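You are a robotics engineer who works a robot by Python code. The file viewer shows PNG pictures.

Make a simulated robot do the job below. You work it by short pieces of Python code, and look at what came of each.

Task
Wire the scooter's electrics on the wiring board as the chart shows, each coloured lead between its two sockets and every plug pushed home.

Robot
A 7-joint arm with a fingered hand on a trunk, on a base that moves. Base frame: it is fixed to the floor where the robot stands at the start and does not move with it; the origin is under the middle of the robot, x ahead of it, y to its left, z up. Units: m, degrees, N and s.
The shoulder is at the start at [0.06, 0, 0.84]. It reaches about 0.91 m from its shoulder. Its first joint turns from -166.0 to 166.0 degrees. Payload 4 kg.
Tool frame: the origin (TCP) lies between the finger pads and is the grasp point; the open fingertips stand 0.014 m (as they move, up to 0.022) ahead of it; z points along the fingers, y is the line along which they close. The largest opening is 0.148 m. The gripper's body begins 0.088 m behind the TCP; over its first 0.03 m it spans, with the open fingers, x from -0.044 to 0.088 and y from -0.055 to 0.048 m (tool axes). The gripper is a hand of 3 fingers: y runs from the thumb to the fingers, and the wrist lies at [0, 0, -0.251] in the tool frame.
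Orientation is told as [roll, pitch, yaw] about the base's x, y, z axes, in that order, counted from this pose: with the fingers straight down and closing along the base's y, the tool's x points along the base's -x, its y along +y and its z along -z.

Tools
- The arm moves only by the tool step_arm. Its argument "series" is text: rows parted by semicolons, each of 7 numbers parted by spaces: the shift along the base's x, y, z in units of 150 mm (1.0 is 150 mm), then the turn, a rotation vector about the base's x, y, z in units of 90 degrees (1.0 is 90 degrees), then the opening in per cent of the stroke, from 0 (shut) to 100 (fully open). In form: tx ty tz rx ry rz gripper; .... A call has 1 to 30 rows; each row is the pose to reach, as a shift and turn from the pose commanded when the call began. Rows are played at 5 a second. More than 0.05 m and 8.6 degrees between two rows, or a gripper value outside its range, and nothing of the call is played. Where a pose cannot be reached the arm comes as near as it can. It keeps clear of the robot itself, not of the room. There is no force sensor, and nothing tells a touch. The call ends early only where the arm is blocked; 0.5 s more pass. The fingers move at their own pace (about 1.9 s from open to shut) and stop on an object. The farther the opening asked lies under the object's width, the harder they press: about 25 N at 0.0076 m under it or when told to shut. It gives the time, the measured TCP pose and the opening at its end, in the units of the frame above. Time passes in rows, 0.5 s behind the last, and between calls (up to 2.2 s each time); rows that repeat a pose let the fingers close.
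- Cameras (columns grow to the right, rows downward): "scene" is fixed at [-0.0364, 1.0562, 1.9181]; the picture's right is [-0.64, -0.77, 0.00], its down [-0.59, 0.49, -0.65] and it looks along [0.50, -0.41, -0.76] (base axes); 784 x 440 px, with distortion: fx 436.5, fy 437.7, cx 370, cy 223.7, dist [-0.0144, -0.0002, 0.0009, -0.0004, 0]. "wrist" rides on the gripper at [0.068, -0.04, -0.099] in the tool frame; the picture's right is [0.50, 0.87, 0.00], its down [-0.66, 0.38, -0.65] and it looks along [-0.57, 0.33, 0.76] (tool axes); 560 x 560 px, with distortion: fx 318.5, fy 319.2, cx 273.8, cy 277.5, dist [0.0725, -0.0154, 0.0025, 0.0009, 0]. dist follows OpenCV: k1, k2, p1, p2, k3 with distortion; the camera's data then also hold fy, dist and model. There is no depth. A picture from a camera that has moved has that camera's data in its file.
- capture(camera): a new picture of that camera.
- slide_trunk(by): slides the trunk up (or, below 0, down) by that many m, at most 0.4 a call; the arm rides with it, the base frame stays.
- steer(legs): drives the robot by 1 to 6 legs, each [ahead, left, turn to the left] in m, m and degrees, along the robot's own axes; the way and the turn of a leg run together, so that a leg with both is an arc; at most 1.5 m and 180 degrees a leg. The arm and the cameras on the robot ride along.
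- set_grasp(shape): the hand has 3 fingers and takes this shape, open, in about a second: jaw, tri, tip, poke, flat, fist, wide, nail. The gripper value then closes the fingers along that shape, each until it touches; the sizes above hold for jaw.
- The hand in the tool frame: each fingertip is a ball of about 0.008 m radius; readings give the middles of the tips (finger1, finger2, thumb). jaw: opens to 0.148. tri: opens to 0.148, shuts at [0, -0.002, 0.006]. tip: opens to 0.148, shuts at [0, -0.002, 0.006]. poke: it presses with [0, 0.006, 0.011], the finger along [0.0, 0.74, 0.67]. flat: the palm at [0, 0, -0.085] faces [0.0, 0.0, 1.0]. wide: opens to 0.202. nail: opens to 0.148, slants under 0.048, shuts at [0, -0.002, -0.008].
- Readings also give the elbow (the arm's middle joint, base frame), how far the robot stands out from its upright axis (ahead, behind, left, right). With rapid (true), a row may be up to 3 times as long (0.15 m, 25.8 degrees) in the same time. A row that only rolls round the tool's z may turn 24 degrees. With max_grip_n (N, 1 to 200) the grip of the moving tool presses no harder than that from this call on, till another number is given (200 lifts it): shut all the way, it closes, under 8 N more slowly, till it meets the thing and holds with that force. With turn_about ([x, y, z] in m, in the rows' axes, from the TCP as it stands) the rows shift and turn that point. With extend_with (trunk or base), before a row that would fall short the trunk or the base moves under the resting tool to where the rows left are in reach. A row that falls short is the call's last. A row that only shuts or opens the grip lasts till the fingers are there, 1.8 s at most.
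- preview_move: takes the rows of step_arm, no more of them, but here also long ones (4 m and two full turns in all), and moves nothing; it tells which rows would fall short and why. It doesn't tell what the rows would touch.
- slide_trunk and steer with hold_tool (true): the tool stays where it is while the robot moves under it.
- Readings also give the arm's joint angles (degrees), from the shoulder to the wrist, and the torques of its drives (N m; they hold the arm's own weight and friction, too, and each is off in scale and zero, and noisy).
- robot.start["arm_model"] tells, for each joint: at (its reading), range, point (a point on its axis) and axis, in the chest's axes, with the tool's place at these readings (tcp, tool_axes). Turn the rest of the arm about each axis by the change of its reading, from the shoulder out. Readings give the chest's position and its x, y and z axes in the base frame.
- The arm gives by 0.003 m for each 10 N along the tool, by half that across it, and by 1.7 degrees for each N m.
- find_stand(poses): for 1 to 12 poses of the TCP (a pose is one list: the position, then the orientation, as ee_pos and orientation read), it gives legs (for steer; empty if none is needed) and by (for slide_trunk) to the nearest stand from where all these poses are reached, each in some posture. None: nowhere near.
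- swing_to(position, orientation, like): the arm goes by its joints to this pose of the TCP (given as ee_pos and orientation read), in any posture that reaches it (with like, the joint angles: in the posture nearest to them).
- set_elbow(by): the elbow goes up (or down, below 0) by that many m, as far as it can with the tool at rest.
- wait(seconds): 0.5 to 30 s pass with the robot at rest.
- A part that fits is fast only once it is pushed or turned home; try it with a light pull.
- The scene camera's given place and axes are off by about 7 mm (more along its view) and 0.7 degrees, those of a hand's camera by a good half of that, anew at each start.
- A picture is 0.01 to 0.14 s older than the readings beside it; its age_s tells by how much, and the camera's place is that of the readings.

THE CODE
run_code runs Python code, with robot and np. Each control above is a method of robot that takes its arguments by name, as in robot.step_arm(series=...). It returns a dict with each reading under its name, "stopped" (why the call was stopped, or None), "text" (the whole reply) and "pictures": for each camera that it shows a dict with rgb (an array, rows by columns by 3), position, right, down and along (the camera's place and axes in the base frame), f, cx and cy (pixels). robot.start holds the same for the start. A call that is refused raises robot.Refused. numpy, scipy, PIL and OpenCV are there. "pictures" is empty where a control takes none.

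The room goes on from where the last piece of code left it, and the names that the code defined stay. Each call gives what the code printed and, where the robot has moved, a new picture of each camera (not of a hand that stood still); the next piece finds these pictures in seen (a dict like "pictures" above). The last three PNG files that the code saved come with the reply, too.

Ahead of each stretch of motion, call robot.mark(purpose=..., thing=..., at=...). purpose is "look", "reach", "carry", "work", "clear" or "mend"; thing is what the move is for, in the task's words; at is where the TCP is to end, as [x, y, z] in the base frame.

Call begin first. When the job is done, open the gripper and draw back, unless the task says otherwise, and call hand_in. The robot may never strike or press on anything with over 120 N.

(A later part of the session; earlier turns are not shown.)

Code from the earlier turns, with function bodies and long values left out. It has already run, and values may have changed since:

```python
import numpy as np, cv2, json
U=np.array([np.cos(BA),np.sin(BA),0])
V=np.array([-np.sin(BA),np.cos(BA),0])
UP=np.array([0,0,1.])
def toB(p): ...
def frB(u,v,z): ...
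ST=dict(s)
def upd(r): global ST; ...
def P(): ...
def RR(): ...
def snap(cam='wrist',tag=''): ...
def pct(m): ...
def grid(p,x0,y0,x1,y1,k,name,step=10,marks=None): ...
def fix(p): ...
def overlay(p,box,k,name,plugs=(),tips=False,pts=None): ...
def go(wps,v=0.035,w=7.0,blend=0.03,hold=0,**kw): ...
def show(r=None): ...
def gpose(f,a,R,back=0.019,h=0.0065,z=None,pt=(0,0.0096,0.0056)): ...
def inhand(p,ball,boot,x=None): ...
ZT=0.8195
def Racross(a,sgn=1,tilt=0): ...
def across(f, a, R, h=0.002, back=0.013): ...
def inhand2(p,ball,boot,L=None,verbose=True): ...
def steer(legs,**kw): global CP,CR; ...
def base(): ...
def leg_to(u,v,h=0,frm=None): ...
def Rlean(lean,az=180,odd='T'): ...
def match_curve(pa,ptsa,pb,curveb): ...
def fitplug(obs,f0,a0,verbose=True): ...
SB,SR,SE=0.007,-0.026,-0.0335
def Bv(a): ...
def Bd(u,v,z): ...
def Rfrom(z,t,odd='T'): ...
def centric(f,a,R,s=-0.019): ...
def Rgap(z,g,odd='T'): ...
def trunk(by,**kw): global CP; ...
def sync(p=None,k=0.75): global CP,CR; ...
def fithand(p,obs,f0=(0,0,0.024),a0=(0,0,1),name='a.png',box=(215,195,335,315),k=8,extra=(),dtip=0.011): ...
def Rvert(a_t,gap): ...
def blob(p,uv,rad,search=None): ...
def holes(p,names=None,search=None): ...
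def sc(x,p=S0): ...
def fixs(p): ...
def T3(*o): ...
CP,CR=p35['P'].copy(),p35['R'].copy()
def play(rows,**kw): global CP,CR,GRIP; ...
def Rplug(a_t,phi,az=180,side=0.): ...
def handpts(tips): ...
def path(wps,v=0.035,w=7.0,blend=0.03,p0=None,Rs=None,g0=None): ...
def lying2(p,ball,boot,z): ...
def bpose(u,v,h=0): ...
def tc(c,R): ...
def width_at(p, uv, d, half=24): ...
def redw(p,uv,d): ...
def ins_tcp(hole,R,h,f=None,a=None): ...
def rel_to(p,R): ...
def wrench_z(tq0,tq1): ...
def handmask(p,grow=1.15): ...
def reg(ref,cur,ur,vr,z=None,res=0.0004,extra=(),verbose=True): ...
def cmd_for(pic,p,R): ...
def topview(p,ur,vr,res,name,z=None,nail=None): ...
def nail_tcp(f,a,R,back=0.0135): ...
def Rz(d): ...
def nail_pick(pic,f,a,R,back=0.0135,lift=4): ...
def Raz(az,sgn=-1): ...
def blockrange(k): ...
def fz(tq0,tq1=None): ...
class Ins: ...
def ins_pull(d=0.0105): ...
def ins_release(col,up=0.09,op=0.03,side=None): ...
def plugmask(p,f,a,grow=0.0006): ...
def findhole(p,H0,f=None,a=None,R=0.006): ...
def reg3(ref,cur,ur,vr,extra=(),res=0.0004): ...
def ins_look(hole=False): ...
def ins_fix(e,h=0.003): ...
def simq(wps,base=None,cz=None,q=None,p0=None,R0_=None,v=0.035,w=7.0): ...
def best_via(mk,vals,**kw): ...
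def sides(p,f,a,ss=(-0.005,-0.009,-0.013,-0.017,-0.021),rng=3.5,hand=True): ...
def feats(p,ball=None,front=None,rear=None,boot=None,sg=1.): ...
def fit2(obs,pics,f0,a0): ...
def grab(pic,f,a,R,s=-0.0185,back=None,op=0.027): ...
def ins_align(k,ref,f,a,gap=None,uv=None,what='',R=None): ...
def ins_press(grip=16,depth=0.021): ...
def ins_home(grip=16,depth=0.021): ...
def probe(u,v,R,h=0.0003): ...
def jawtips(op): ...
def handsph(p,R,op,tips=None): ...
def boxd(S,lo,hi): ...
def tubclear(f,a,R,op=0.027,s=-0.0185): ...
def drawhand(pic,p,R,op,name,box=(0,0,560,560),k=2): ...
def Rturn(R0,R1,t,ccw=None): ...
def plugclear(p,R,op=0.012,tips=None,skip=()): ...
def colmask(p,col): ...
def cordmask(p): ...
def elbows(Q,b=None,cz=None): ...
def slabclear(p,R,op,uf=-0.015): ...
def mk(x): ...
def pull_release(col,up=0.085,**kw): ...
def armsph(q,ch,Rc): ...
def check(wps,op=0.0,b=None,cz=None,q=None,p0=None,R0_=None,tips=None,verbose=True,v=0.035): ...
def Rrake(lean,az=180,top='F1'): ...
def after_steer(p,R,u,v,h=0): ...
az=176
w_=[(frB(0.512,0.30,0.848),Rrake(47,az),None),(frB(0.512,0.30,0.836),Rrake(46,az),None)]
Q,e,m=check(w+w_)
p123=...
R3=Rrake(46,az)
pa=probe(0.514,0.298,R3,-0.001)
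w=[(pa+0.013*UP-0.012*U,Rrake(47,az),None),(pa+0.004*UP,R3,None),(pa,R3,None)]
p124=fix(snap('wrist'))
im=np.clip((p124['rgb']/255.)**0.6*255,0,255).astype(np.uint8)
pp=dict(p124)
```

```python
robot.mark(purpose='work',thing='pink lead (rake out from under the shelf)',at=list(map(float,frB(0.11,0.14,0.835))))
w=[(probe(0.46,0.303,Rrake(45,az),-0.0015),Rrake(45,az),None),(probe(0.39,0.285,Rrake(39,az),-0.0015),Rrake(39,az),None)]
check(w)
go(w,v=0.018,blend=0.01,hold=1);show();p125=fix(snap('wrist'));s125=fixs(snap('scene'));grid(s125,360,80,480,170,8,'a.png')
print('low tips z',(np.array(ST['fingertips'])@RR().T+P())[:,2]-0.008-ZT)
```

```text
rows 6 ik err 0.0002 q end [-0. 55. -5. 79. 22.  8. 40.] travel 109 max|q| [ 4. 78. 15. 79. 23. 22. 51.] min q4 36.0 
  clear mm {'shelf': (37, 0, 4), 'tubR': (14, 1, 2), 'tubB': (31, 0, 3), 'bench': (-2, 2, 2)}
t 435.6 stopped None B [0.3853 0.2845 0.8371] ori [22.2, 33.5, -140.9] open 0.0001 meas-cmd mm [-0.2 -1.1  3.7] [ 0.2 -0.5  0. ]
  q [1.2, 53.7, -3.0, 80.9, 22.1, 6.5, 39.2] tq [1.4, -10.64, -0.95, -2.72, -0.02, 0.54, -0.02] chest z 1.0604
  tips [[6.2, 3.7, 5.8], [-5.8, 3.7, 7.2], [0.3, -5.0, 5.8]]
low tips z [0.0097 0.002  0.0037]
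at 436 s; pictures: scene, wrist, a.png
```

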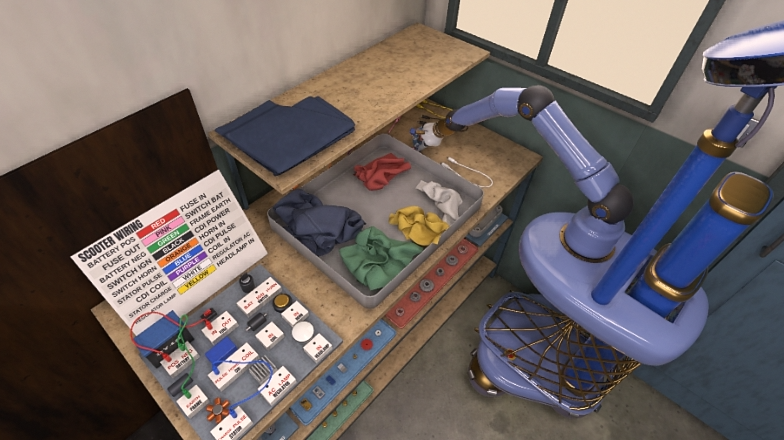

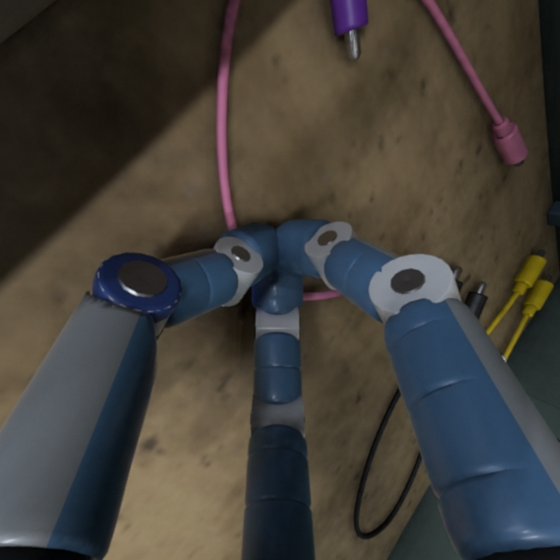

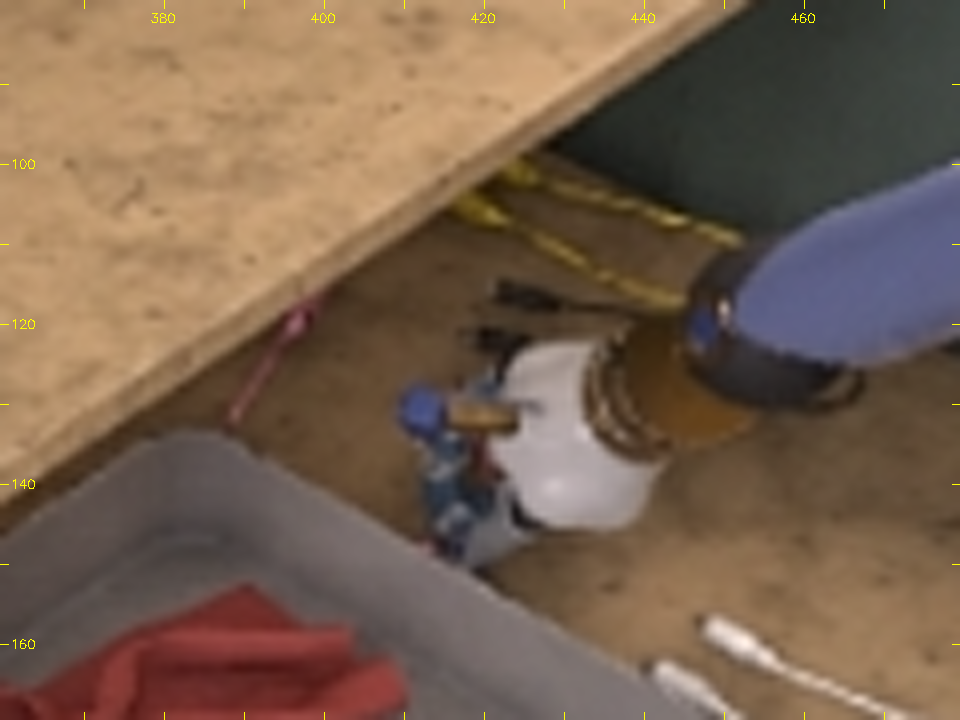

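```python
def bright(p,g=0.6):
    q=dict(p);q['rgb']=np.clip((p['rgb']/255.)**g*255,0,255).astype(np.uint8);return q
topview(bright(p125),(0.30,0.62),(0.05,0.42),0.0004,'b.png',z=ZT+0.003)
```

```text
at 436 s; pictures: b.png
```

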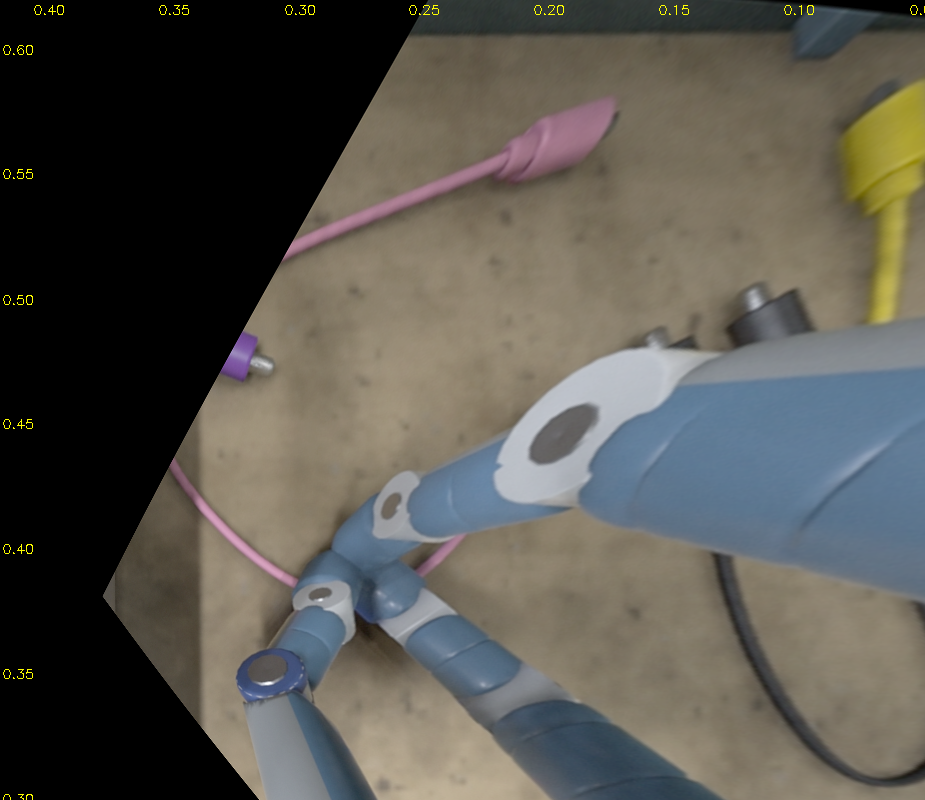

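```python
w=[(probe(u_,v_,Rrake(l_,az),0.0003),Rrake(l_,az),None) for u_,v_,l_ in ((0.325,0.255,30),(0.245,0.185,20),(0.13,0.145,6))]
Q,e,m=check(w);print(Q[::2].round(0))
go(w,v=0.02,blend=0.02,hold=1);show();p126=fix(snap('wrist'));s126=fixs(snap('scene'));topview(s126,(0.03,0.6),(0.0,0.45),0.0006,'a.png')
print('low tips z',(np.array(ST['fingertips'])@RR().T+P())[:,2]-0.008-ZT)
```

```text
rows 11 ik err 0.0001 q end [ 15.  37. -10. 103.  14.  35.  29.] travel 112 max|q| [ 15.  54.  10. 103.  22.  35.  40.] min q4 80.0 
  clear mm {'tubR': (34, 0, 2), 'bench': (-2, 0, 2)}
[[  1.  54.  -3.  81.  22.   6.  39.]
 [  1.  51.  -5.  84.  22.  11.  39.]
 [  5.  46.  -5.  90.  20.  17.  37.]
 [ 11.  43.  -5.  94.  19.  23.  33.]
 [ 13.  40.  -7.  99.  16.  29.  31.]
 [ 15.  38.  -9. 102.  14.  34.  30.]]
t 441.2 stopped None B [0.1286 0.1448 0.8375] ori [2.8, 5.4, -147.6] open 0.0001 meas-cmd mm [-0.  -0.9  2.2] [ 0.3 -0.1 -0.1]
  q [16.2, 36.6, -9.1, 103.5, 13.6, 35.4, 28.5] tq [0.17, -10.68, -1.06, -5.76, 0.05, -0.04, 0.01] chest z 1.0603
  tips [[6.2, 3.7, 5.8], [-5.1, 2.7, 6.4], [0.3, -5.0, 5.8]]
low tips z [0.005  0.0033 0.004 ]
at 441 s; pictures: scene, wrist, a.png
```

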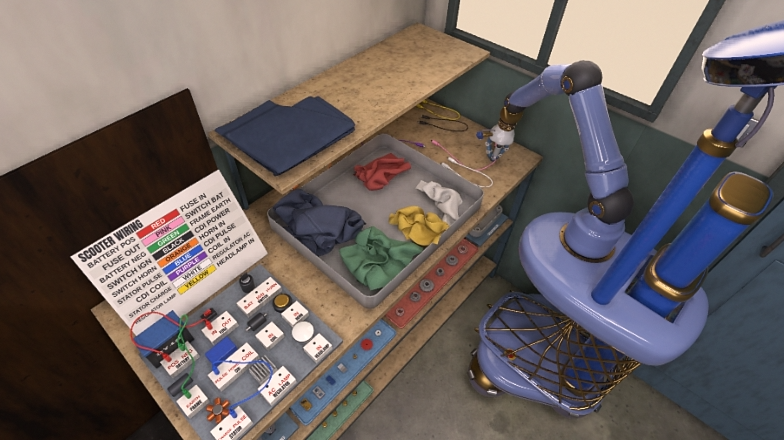

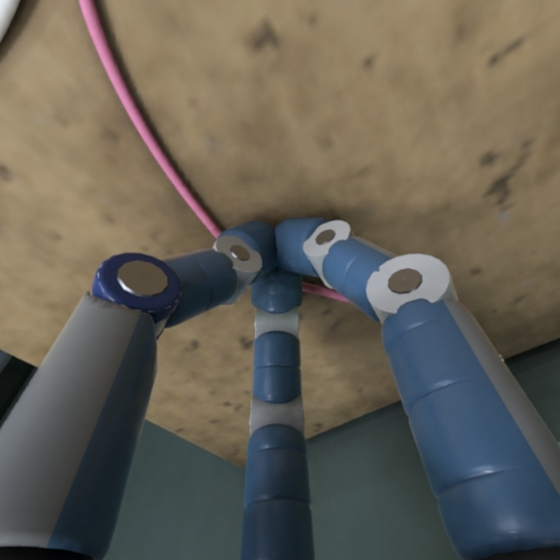

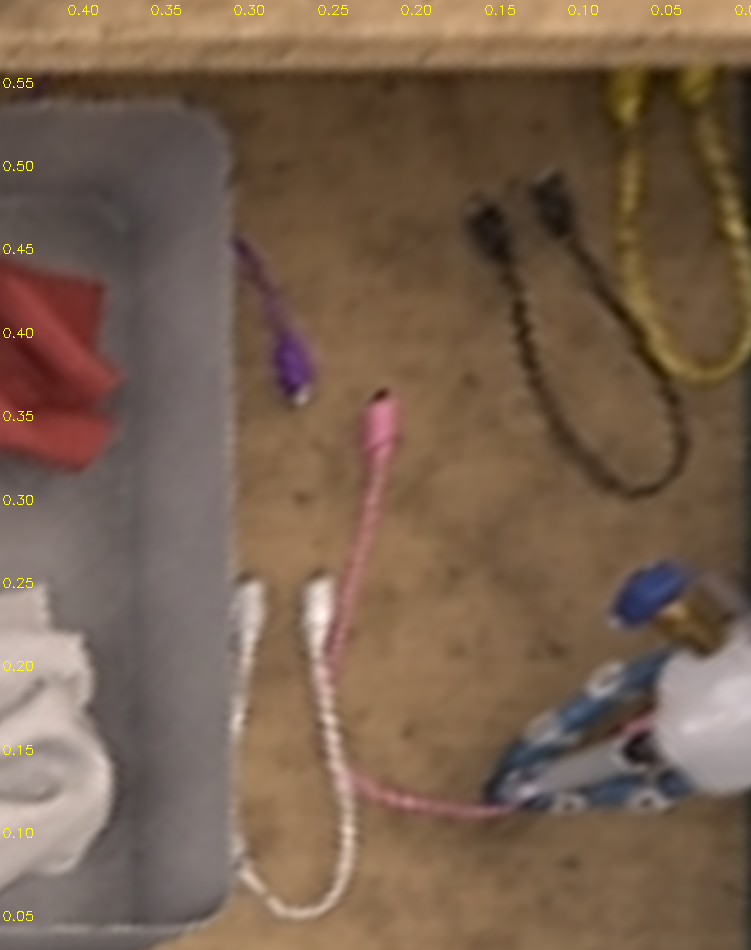

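```python
grid(s126,420,115,530,195,10,'a.png');topview(p126,(0.05,0.30),(0.0,0.30),0.0004,'b.png',z=ZT+0.003)
```

```text
at 441 s; pictures: a.png, b.png
```

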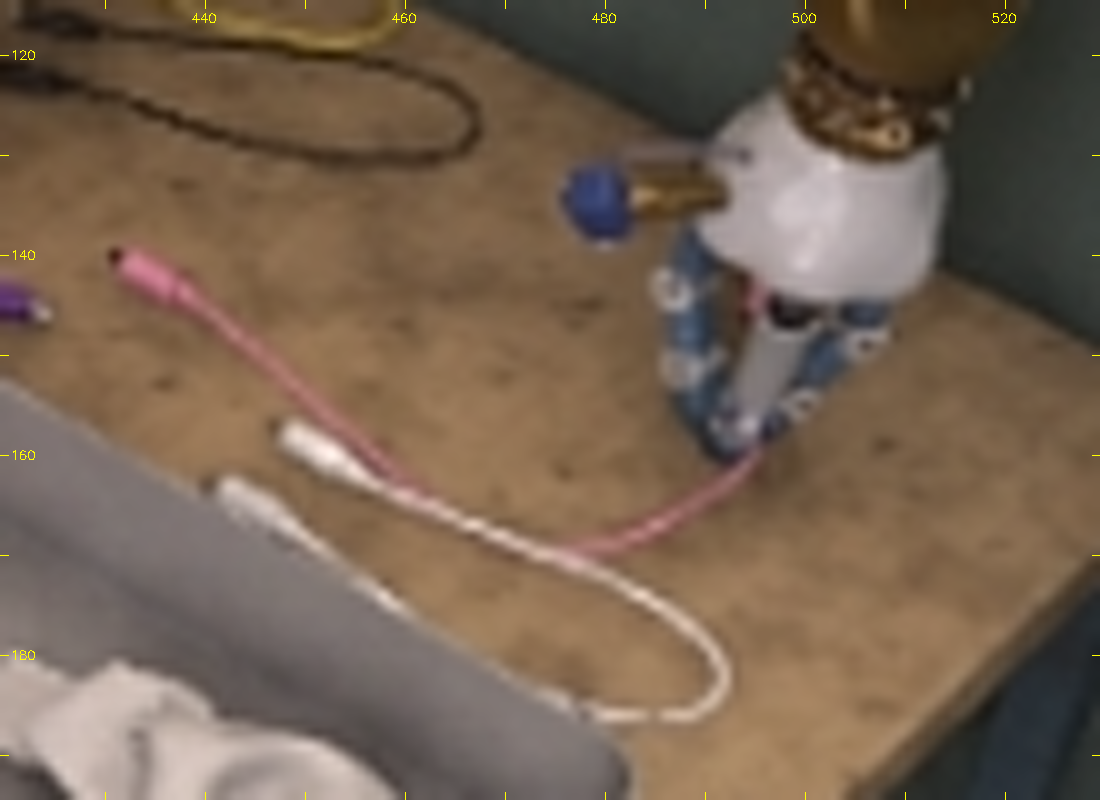

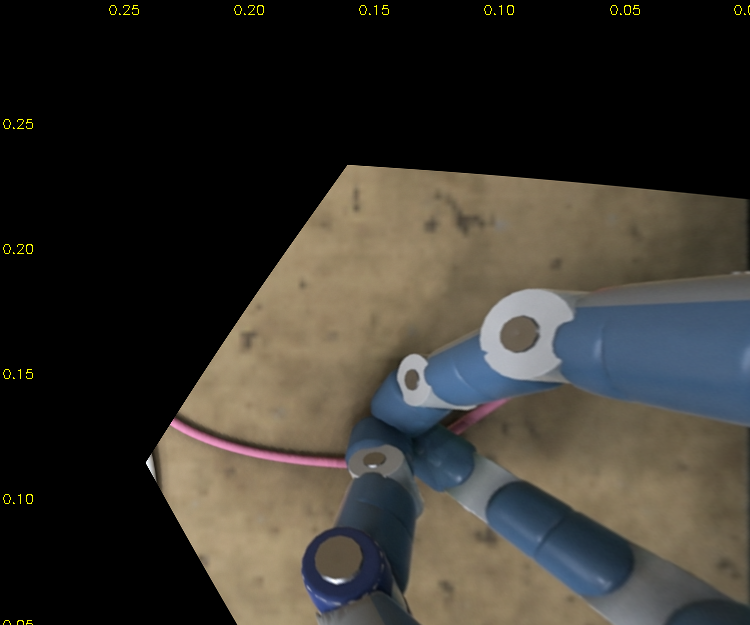

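```python
R_=Rrake(3,165);w=[(probe(0.043,0.112,R_,0.0003),R_,None)]
check(w)
go(w,v=0.02,hold=1);show();s127=fixs(snap('scene'));topview(s127,(0.0,0.45),(0.0,0.40),0.0005,'a.png')
```

```text
rows 5 ik err 0.0001 q end [ 19.  32. -13. 115.  15.  32.  31.] travel 31 max|q| [ 19.  37.  13. 115.  15.  35.  31.] min q4 104.0 
  clear mm {'bench': (0, 4, 2)}
t 444.0 stopped None B [0.0409 0.1132 0.8364] ori [1.5, 3.0, -158.4] open 0.0001 meas-cmd mm [-1.3  0.7  2. ] [ 0.1 -0.4  0.2]
  q [20.4, 30.8, -13.0, 115.5, 14.8, 32.0, 29.4] tq [0.94, -8.45, -2.15, -3.54, -0.17, 0.07, 0.0] chest z 1.0603
  tips [[6.2, 3.7, 5.8], [-4.2, 3.0, 5.7], [0.3, -5.0, 5.8]]
at 444 s; pictures: scene, wrist, a.png
```

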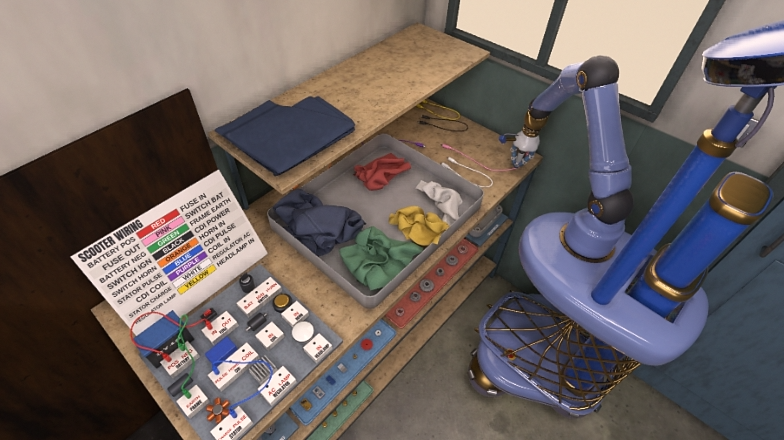

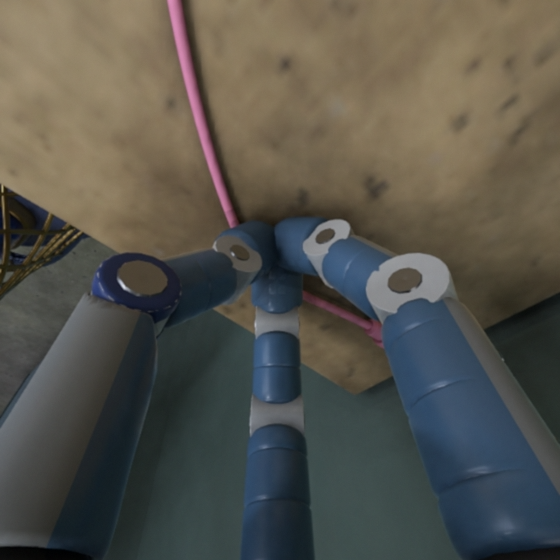

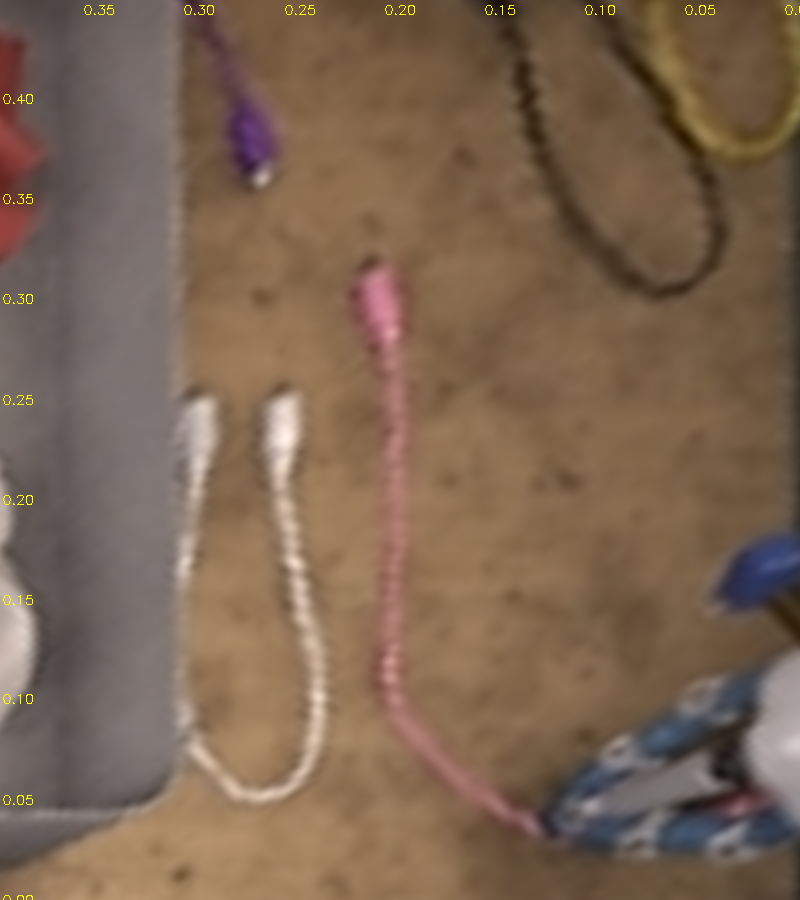

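```python
R_=Rrake(2,160)
w=[(probe(0.06,0.118,R_,0.006),R_,None),(probe(0.108,0.165,R_,0.006),R_,None),(probe(0.10,0.172,R_,0.0003),R_,None),(probe(0.032,0.192,R_,0.0003),R_,None)]
check(w)
go(w,v=0.018,blend=0.006,hold=1);show();s128=fixs(snap('scene'));topview(s128,(-0.02,0.43),(0.0,0.40),0.0005,'a.png')
```

```text
rows 8 ik err 0.0001 q end [  7.  27. -15. 124.  15.  29.  45.] travel 82 max|q| [ 20.  35.  15. 124.  15.  37.  46.] min q4 108.0 
  clear mm {'bench': (-1, 5, 2)}
t 447.0 stopped None B [0.0322 0.1913 0.8357] ori [0.9, 2.1, -163.5] open 0.0001 meas-cmd mm [ 1.4 -1.   2. ] [ 0.2 -0.3  0.1]
  q [7.9, 26.5, -15.5, 124.2, 15.0, 28.8, 43.7] tq [0.36, -7.53, -0.96, -2.74, 0.02, 0.41, 0.0] chest z 1.0603
  tips [[5.6, 3.0, 6.2], [-4.2, 3.0, 5.7], [0.3, -5.0, 5.8]]
at 447 s; pictures: scene, wrist, a.png
```

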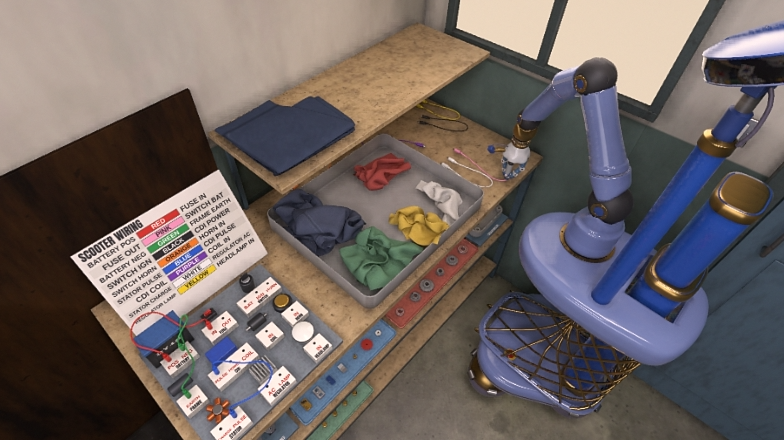

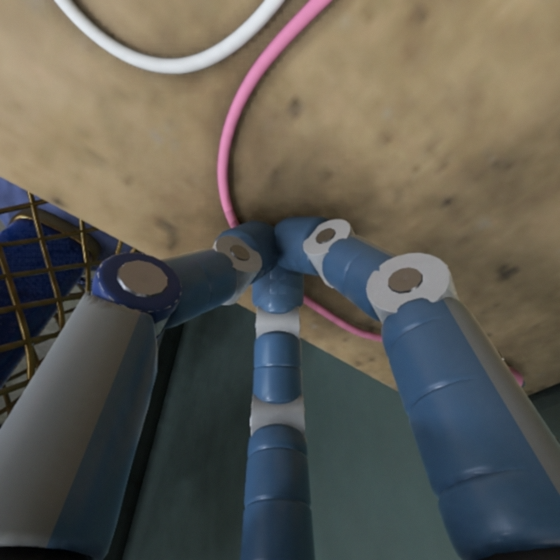

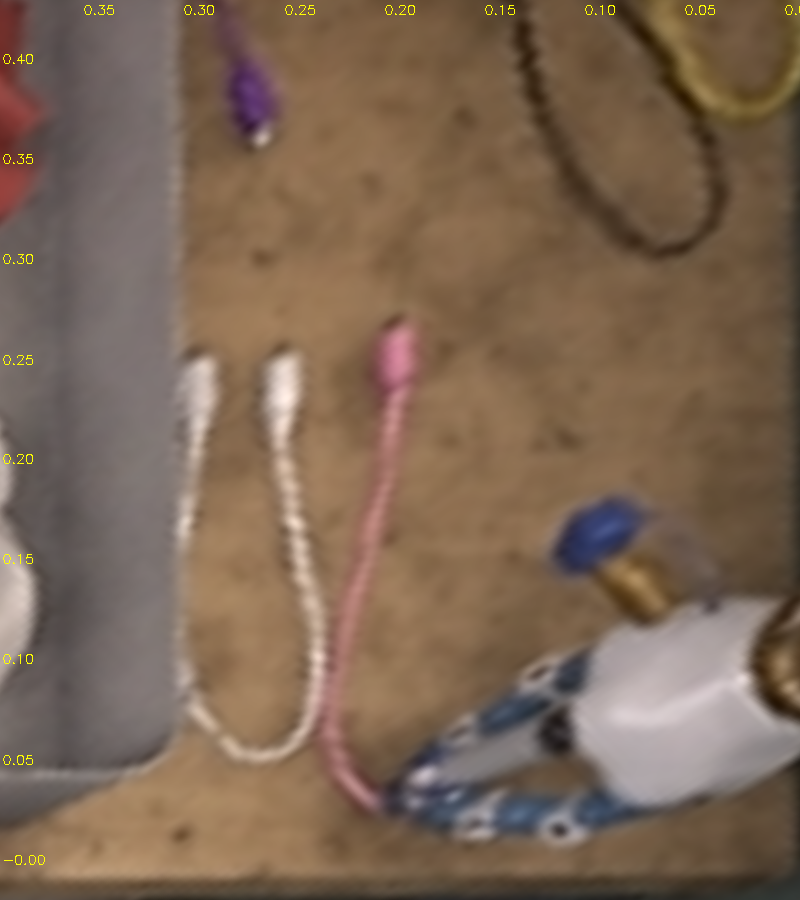

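```python
def azv(d): return Bd(np.cos(np.radians(d)),np.sin(np.radians(d)),0)
a0=azv(-5);f0=frB(0.251,0.201,ZT+0.006)+0.013*a0;Rn=Raz(-15,+1);c=nail_tcp(f0,a0,Rn)
robot.mark(purpose='reach',thing='pink lead plug',at=list(map(float,c)))
w=[(CP+0.025*UP+0.008*U,None,None),(frB(0.225,0.195,0.892),Rn,None)];check(w+[(c+0.03*UP,Rn,None),(c,Rn,None)])
go(w,v=0.035)
upd(robot.set_grasp(shape='nail'));GRIP=100.
go([(c+0.03*UP,Rn,pct(0.03))],v=0.014,hold=3);show()
p129=fix(snap('wrist'));grid(p129,180,130,380,330,4,'a.png')
```

```text
rows 11 ik err 0.0002 q end [  1.  58. -20.  67.  20.  59.  80.] travel 187 max|q| [  8.  58.  22. 124.  20.  61.  80.] min q4 67.0 
  clear mm {'shelf': (14, 9, 3), 'bench': (-10, 10, 0)}
t 452.7 stopped None B [0.2483 0.1969 0.8501] ori [0.0, 0.5, 171.5] open 0.0311 meas-cmd mm [-1.   0.5  0.3] [-0.1 -0.5  0.1]
  q [1.3, 54.2, -20.9, 68.4, 19.4, 60.3, 79.7] tq [0.23, -14.01, -2.92, -6.32, 0.02, -0.06, -0.01] chest z 1.0603
  tips [[20.3, 12.3, -8.3], [-20.6, 12.2, -7.6], [0.2, -24.4, -7.7]]
at 453 s; pictures: scene, wrist, a.png
```

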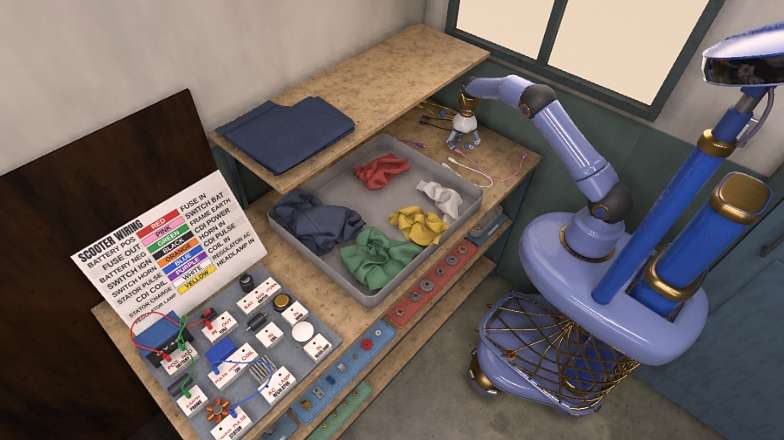

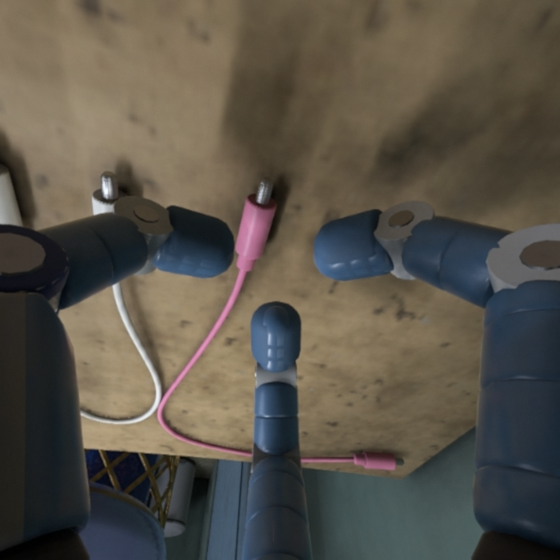

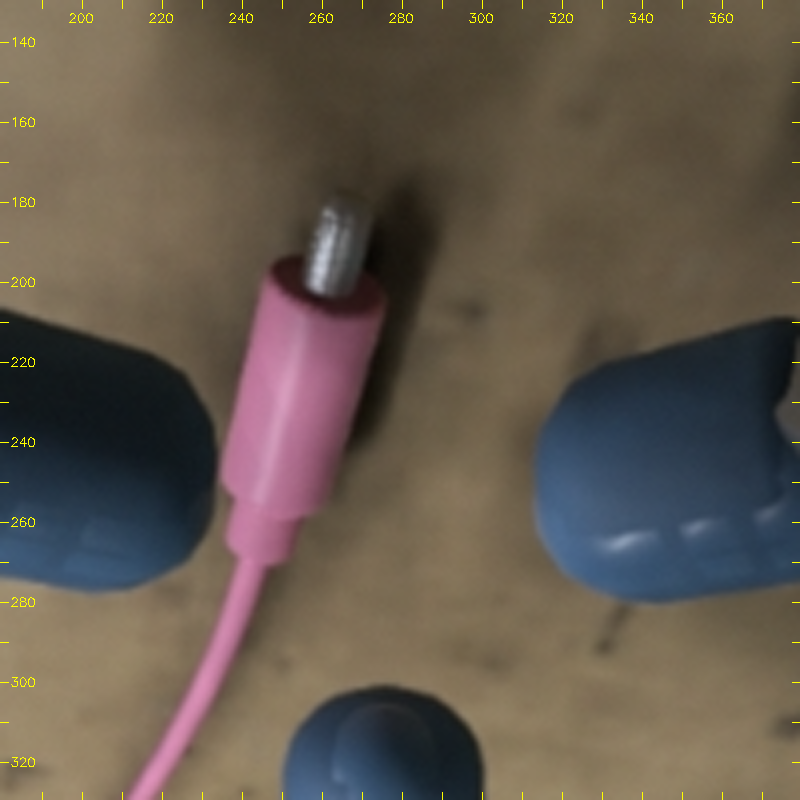

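```python
f,a=lying2(p129,(265.8,184),(244.3,266),ZT+0.006);aa=np.degrees(np.arctan2(a@V,a@U));print(toB(f),aa)
Rn=Raz(aa-10,+1);c=nail_tcp(f,a,Rn)
overlay(p129,(200,150,340,290),5,'a.png',plugs=[(f,a)])
topview(p129,(0.15,0.33),(0.11,0.31),0.0003,'b.png',nail=[(c,Rn,0.030)]);print(toB(c))
```

```text
length 0.0415 (0.0405)
[0.2613 0.2055 0.8255] 0.07072930574121215
[0.2469 0.2006 0.8198]
at 453 s; pictures: a.png, b.png
```

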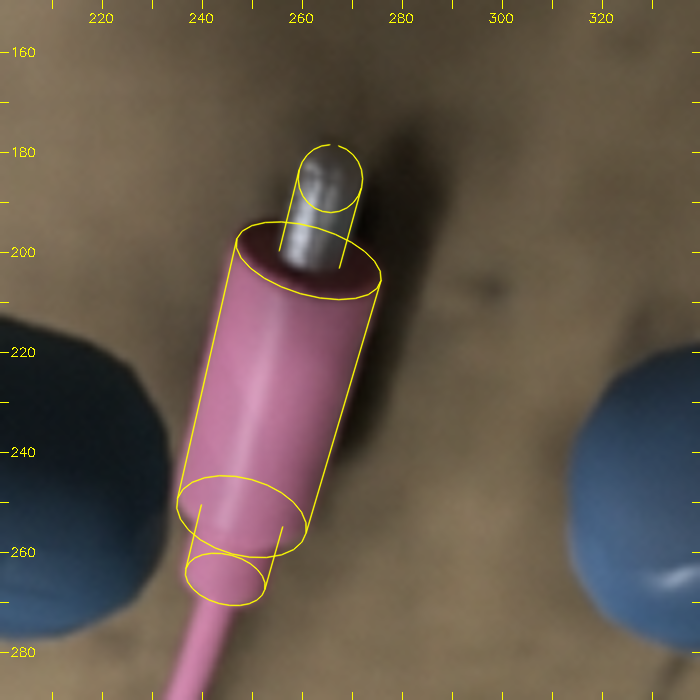

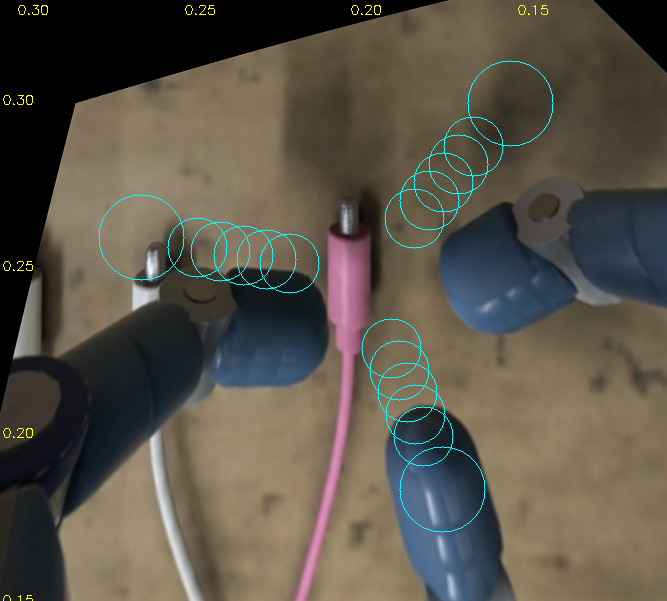

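```python
Rn=Raz(aa-8,+1);nail_pick(p129,f,a,Rn)
p130=fix(snap('wrist'));grid(p130,180,150,380,350,4,'a.png')
```

```text
down [0.2468 0.2001 0.8208] want [0.2471 0.2005 0.8198]
t 455.3 stopped None B [0.2469 0.2002 0.8209] ori [-0.2, -0.1, 178.3] open 0.0139 meas-cmd mm [-0.2 -0.2  1.4] [ 0.1 -0.3 -0.1]
  q [2.0, 56.4, -18.8, 69.3, 18.8, 57.2, 73.4] tq [0.26, -13.66, -2.54, -6.08, 0.06, -0.04, -0.01] chest z 1.0603
  tips [[10.2, 6.1, -9.0], [-10.1, 7.1, -8.5], [0.6, -16.0, -9.2]]
t 456.6 stopped None B [0.2456 0.1983 0.8519] ori [-0.1, 0.0, 178.3] open 0.0125 meas-cmd mm [-1.2 -2.3  0.4] [ 0.  -0.4 -0.1]
  q [1.9, 53.6, -19.4, 68.8, 18.1, 60.4, 73.7] tq [0.34, -13.41, -2.44, -6.59, 0.08, 0.11, -0.01] chest z 1.0603
  tips [[10.2, 6.1, -9.0], [-9.9, 6.0, -7.7], [0.6, -16.0, -9.2]]
at 457 s; pictures: scene, wrist, a.png
```

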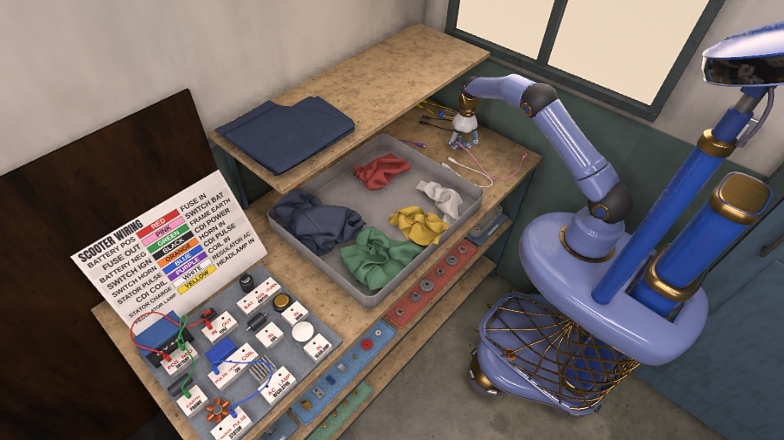

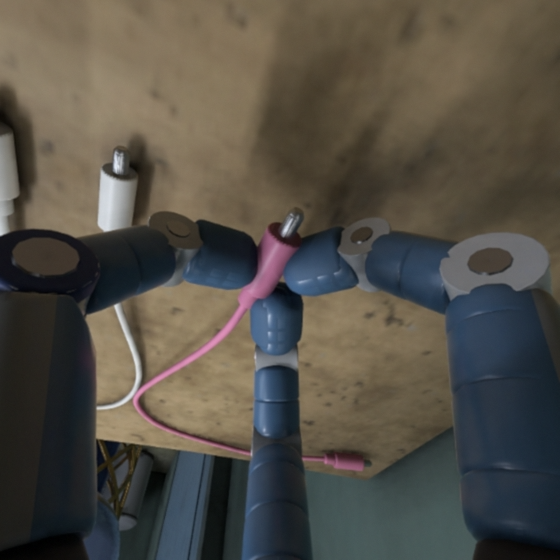

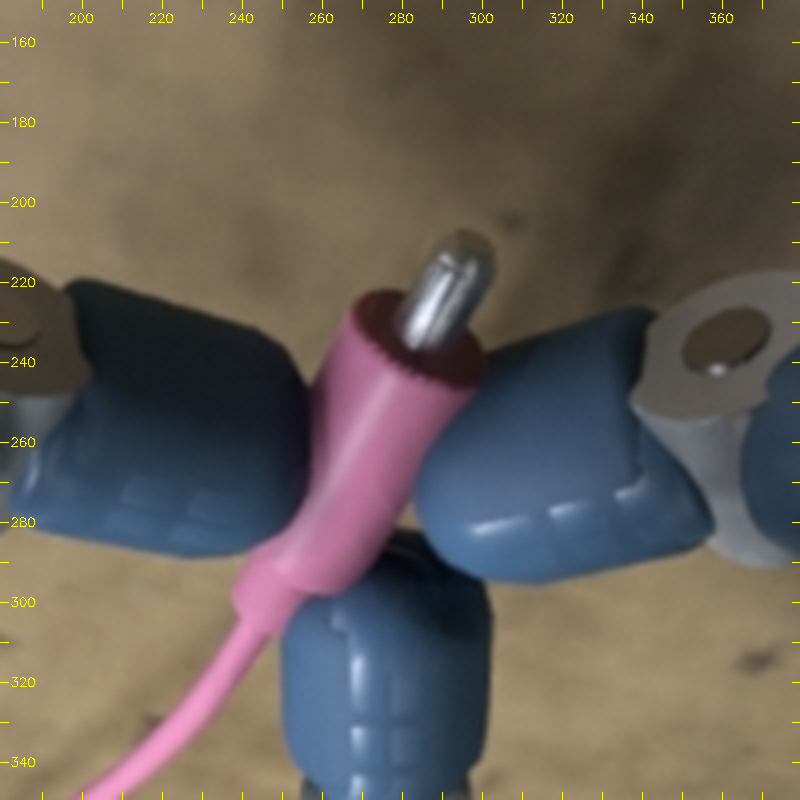

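```python
Rd=Raz(102,+1);pe=frB(0.232,0.419,0.8935)
w=[(frB(0.24,0.25,0.912),Raz(30,+1),None),(frB(0.237,0.39,0.922),Raz(95,+1),None),(frB(0.235,0.428,0.908),Rd,None),(pe,Rd,None)]
check(w)
robot.mark(purpose='carry',thing='pink lead plug (hang over tub rim to regrip end-on)',at=list(map(float,pe)))
go(w,v=0.025,blend=0.012,hold=1);show()
p131=fix(snap('wrist'));s=fixs(snap('scene'));grid(s,400,100,540,220,6,'a.png')
```

```text
rows 19 ik err 0.0002 q end [-7. 45.  4. 75. -3. 60. -1.] travel 163 max|q| [ 8. 54. 19. 75. 18. 64. 74.] min q4 67.0 
  clear mm {'shelf': (12, 0, 3), 'tubR': (19, 13, 0), 'bench': (20, 0, 0)}
t 460.9 stopped None B [0.2313 0.4185 0.8926] ori [0.0, 0.1, -71.7] open 0.0123 meas-cmd mm [-0.6 -0.5 -0.9] [ 0.1  0.  -0.1]
  q [-6.9, 44.1, 4.4, 76.4, -3.3, 59.7, -1.8] tq [0.41, -13.34, 0.42, -6.4, 0.12, 0.01, -0.02] chest z 1.0603
  tips [[10.2, 6.1, -9.0], [-9.9, 6.0, -7.7], [0.7, -15.3, -8.2]]
at 461 s; pictures: scene, wrist, a.png
```

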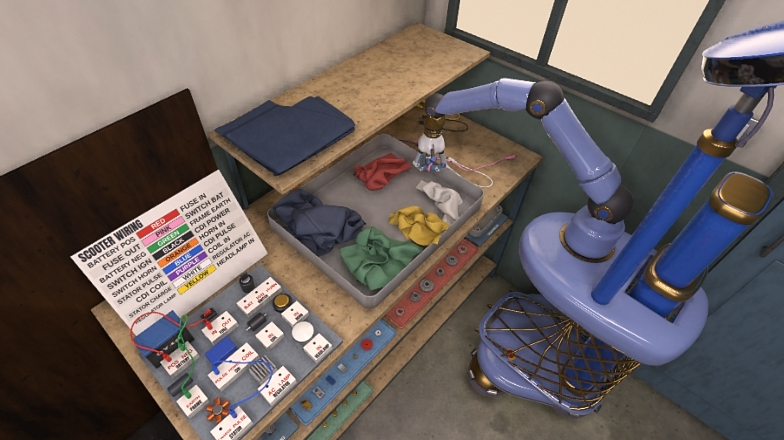

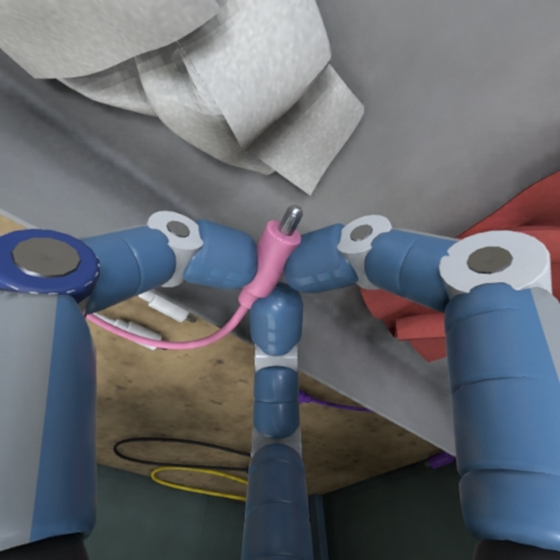

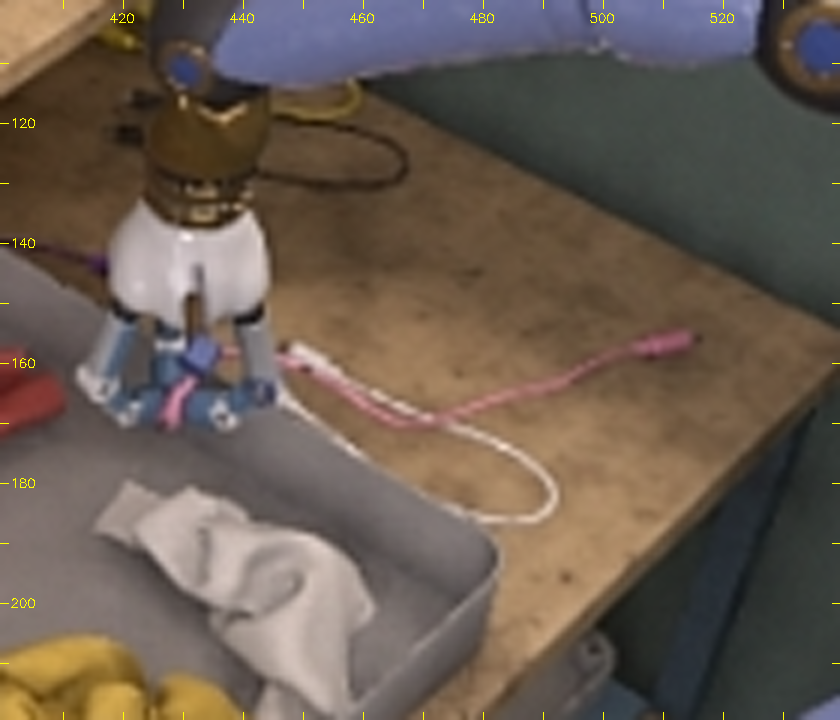

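```python
pu=frB(0.215,0.428,0.945)
robot.mark(purpose='clear',thing='pink lead plug',at=list(map(float,pu)))
play([(CP,CR,pct(0.04))]*3)
go([(CP+0.02*UP,None,None),(pu,None,None)],v=0.025,hold=2);show()
p132=fix(snap('wrist'));s132=fixs(snap('scene'));grid(s132,415,155,450,186,24,'b.png',step=2);grid(p132,210,150,350,290,6,'a.png')
```

```text
t 463.9 stopped None B [0.2151 0.4274 0.946 ] ori [0.1, 0.1, -71.7] open 0.0379 meas-cmd mm [ 0.1 -0.6  1. ] [ 0.1 -0.1 -0.1]
  q [-7.7, 37.9, 4.7, 77.7, -2.9, 64.4, -0.8] tq [0.5, -11.92, 0.59, -6.93, 0.06, 0.15, -0.01] chest z 1.0603
  tips [[24.3, 13.5, -9.0], [-24.2, 13.7, -8.6], [-0.4, -27.8, -8.8]]
at 464 s; pictures: scene, wrist, b.png, a.png
```

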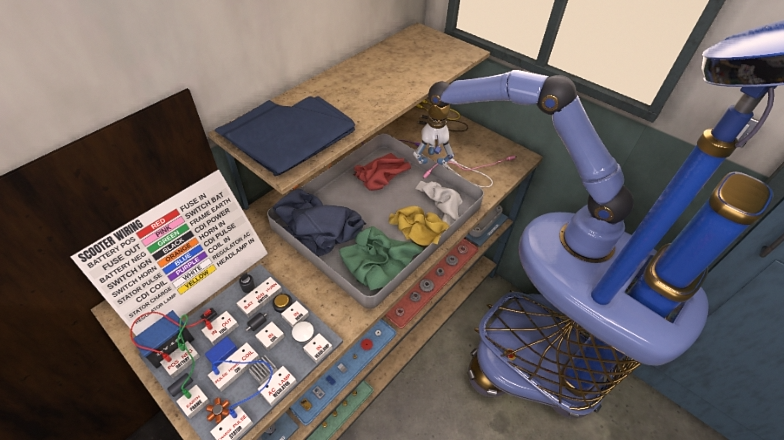

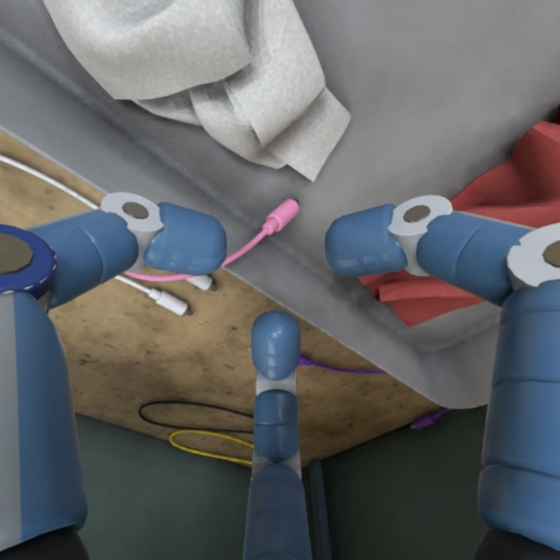

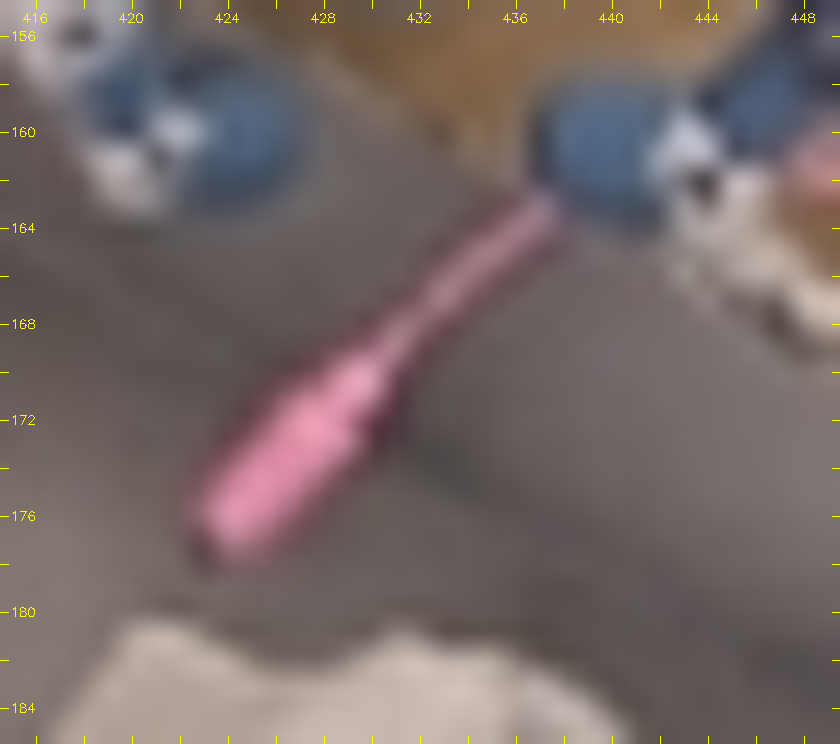

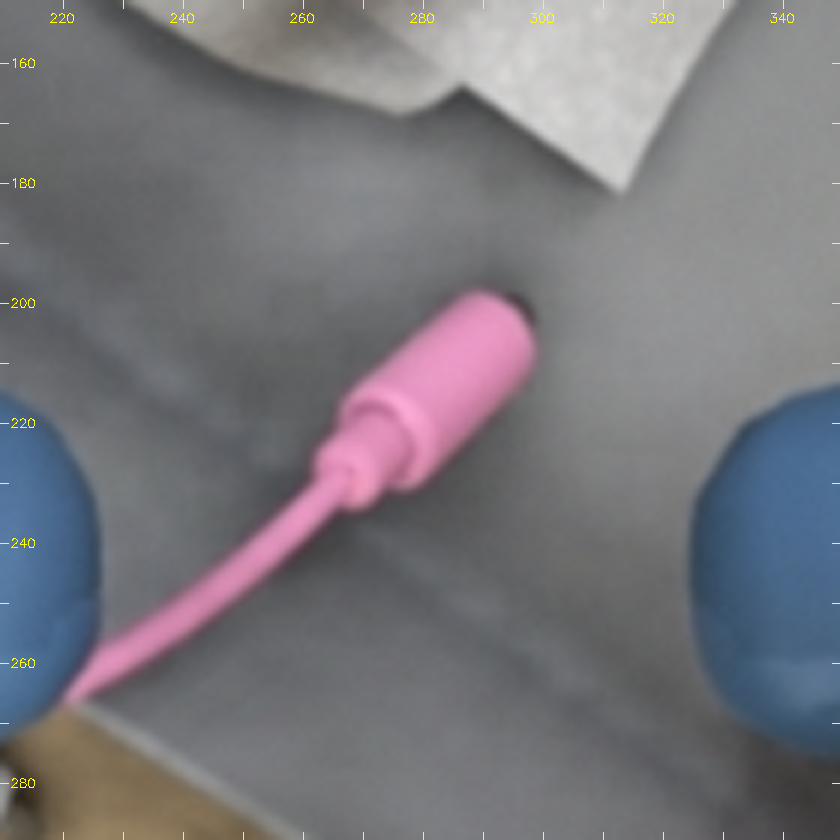

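```python
obs=feats(p132,ball=(295.3,202),front=(291,205.5),rear=(273.5,222.5),boot=(267.3,228.7),sg=0.8)+[(s132,0.,424.4,176,0.6),(s132,SE,430.3,169.7,0.6)]
f,a=fit2(obs,[p132],frB(0.24,0.41,0.835),Bd(0.3,0.4,-0.85));overlay(p132,(230,170,330,270),7,'a.png',plugs=[(f,a)])
def choose_tub(f,a,op=0.026):
    o=[]
    for lu in np.arange(-0.1,0.51,0.1):
        for lv in np.arange(0.1,0.46,0.05):
            for g in (-6,-3,0,3):
                R=Rgap(Bd(lu,-lv,-1),Rz(g)@-V);r,sh,cd,th=tubclear(f,a,R,op)
                o.append((min(r,3.5)*2+min(cd,8)*0.6+min(sh,30)*0.3-0.35*th-0.8*max(th-37,0),lu,lv,g,r,sh,cd,th))
    b=max(o);print('lu,lv,gap,rim,shelf,cord,theta',np.round(b[1:],2));return Rgap(Bd(b[1],-b[2],-1),Rz(b[3])@-V)
Rg=choose_tub(f,a)
```

```text
widths [17.  17.6 17.9 18.2 18.4]
res [ 0.2 -0.2  0.1  0.5 -0.4  0.6  0.2 -0.3 -0.3 -0.4 -1.2  0.2  0.3  0.3  0.1  0.2  0.   0.2 -0.  -0. ] sd mm [1.1 0.9 2.4] deg [1.1 1.1]
front [0.2462 0.4102 0.8366] axis [ 0.3578  0.3258 -0.8751] grasp pt [0.2394 0.404  0.8532]
lu,lv,gap,rim,shelf,cord,theta [  0.5   0.2  -6.    3.8 114.3   9.3  29.5]
at 464 s; pictures: a.png
```

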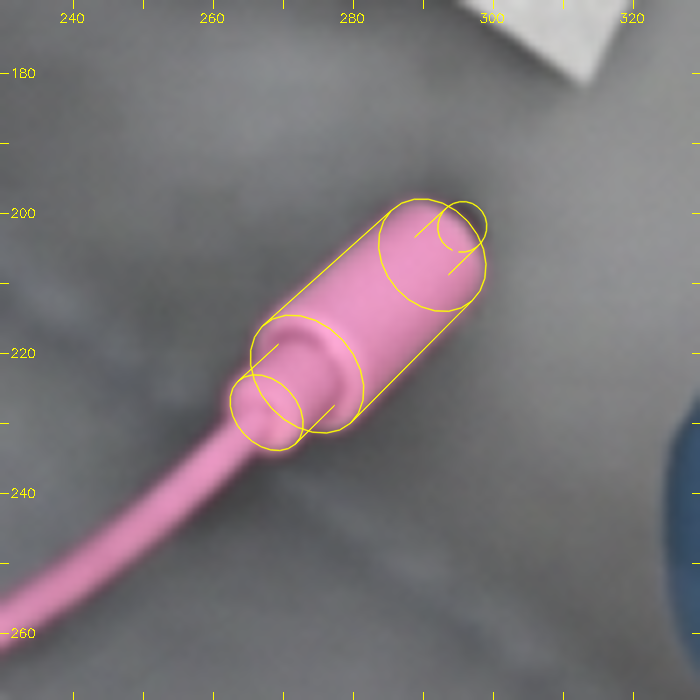

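```python
Rg=Rgap(Bd(0.38,-0.27,-1),Rz(-4)@-V);print(tubclear(f,a,Rg,0.026))
cg=tc(f-0.0185*a,Rg);pl=cg+0.046*UP+0.014*V-0.014*U
w=[(frB(0.215,0.428,0.938),Rturn(CR,Rg,(0.4,0.5)),pct(0.034)),(pl,Rg,None)];check(w+[(cg,Rg,None)],0.026)
robot.mark(purpose='reach',thing='pink lead plug',at=list(map(float,cg)))
upd(robot.set_grasp(shape='jaw'));GRIP=100.
go(w,v=0.02,hold=2);show()
p133=fix(snap('wrist'));overlay(p133,(220,150,320,250),7,'a.png',plugs=[(f,a)])
```

```text
[  6.4 109.6  10.4  33.2]
rows 20 ik err 0.0001 q end [-39.  44. -31.  96.   2.  28. 112.] travel 268 max|q| [ 41.  44.  32.  97.   3.  64. 112.] min q4 77.0 
  clear mm {'shelf': (56, 0, 3), 'tubR': (5, 19, 0), 'bench': (20, 19, 1)}
t 469.0 stopped None B [0.2245 0.4191 0.904 ] ori [12.5, 21.8, -177.4] open 0.0324 meas-cmd mm [ 1.1 -0.5 -0.2] [ 0.2 -0.1  0.3]
  q [-43.2, 37.5, -33.7, 99.3, 1.0, 31.8, 112.1] tq [0.33, -10.91, -3.9, -5.85, -0.11, -0.42, -0.04] chest z 1.0603
  tips [[22.2, 11.7, 6.0], [-22.3, 13.1, 5.7], [-0.2, -25.3, 6.3]]
at 469 s; pictures: scene, wrist, a.png
```

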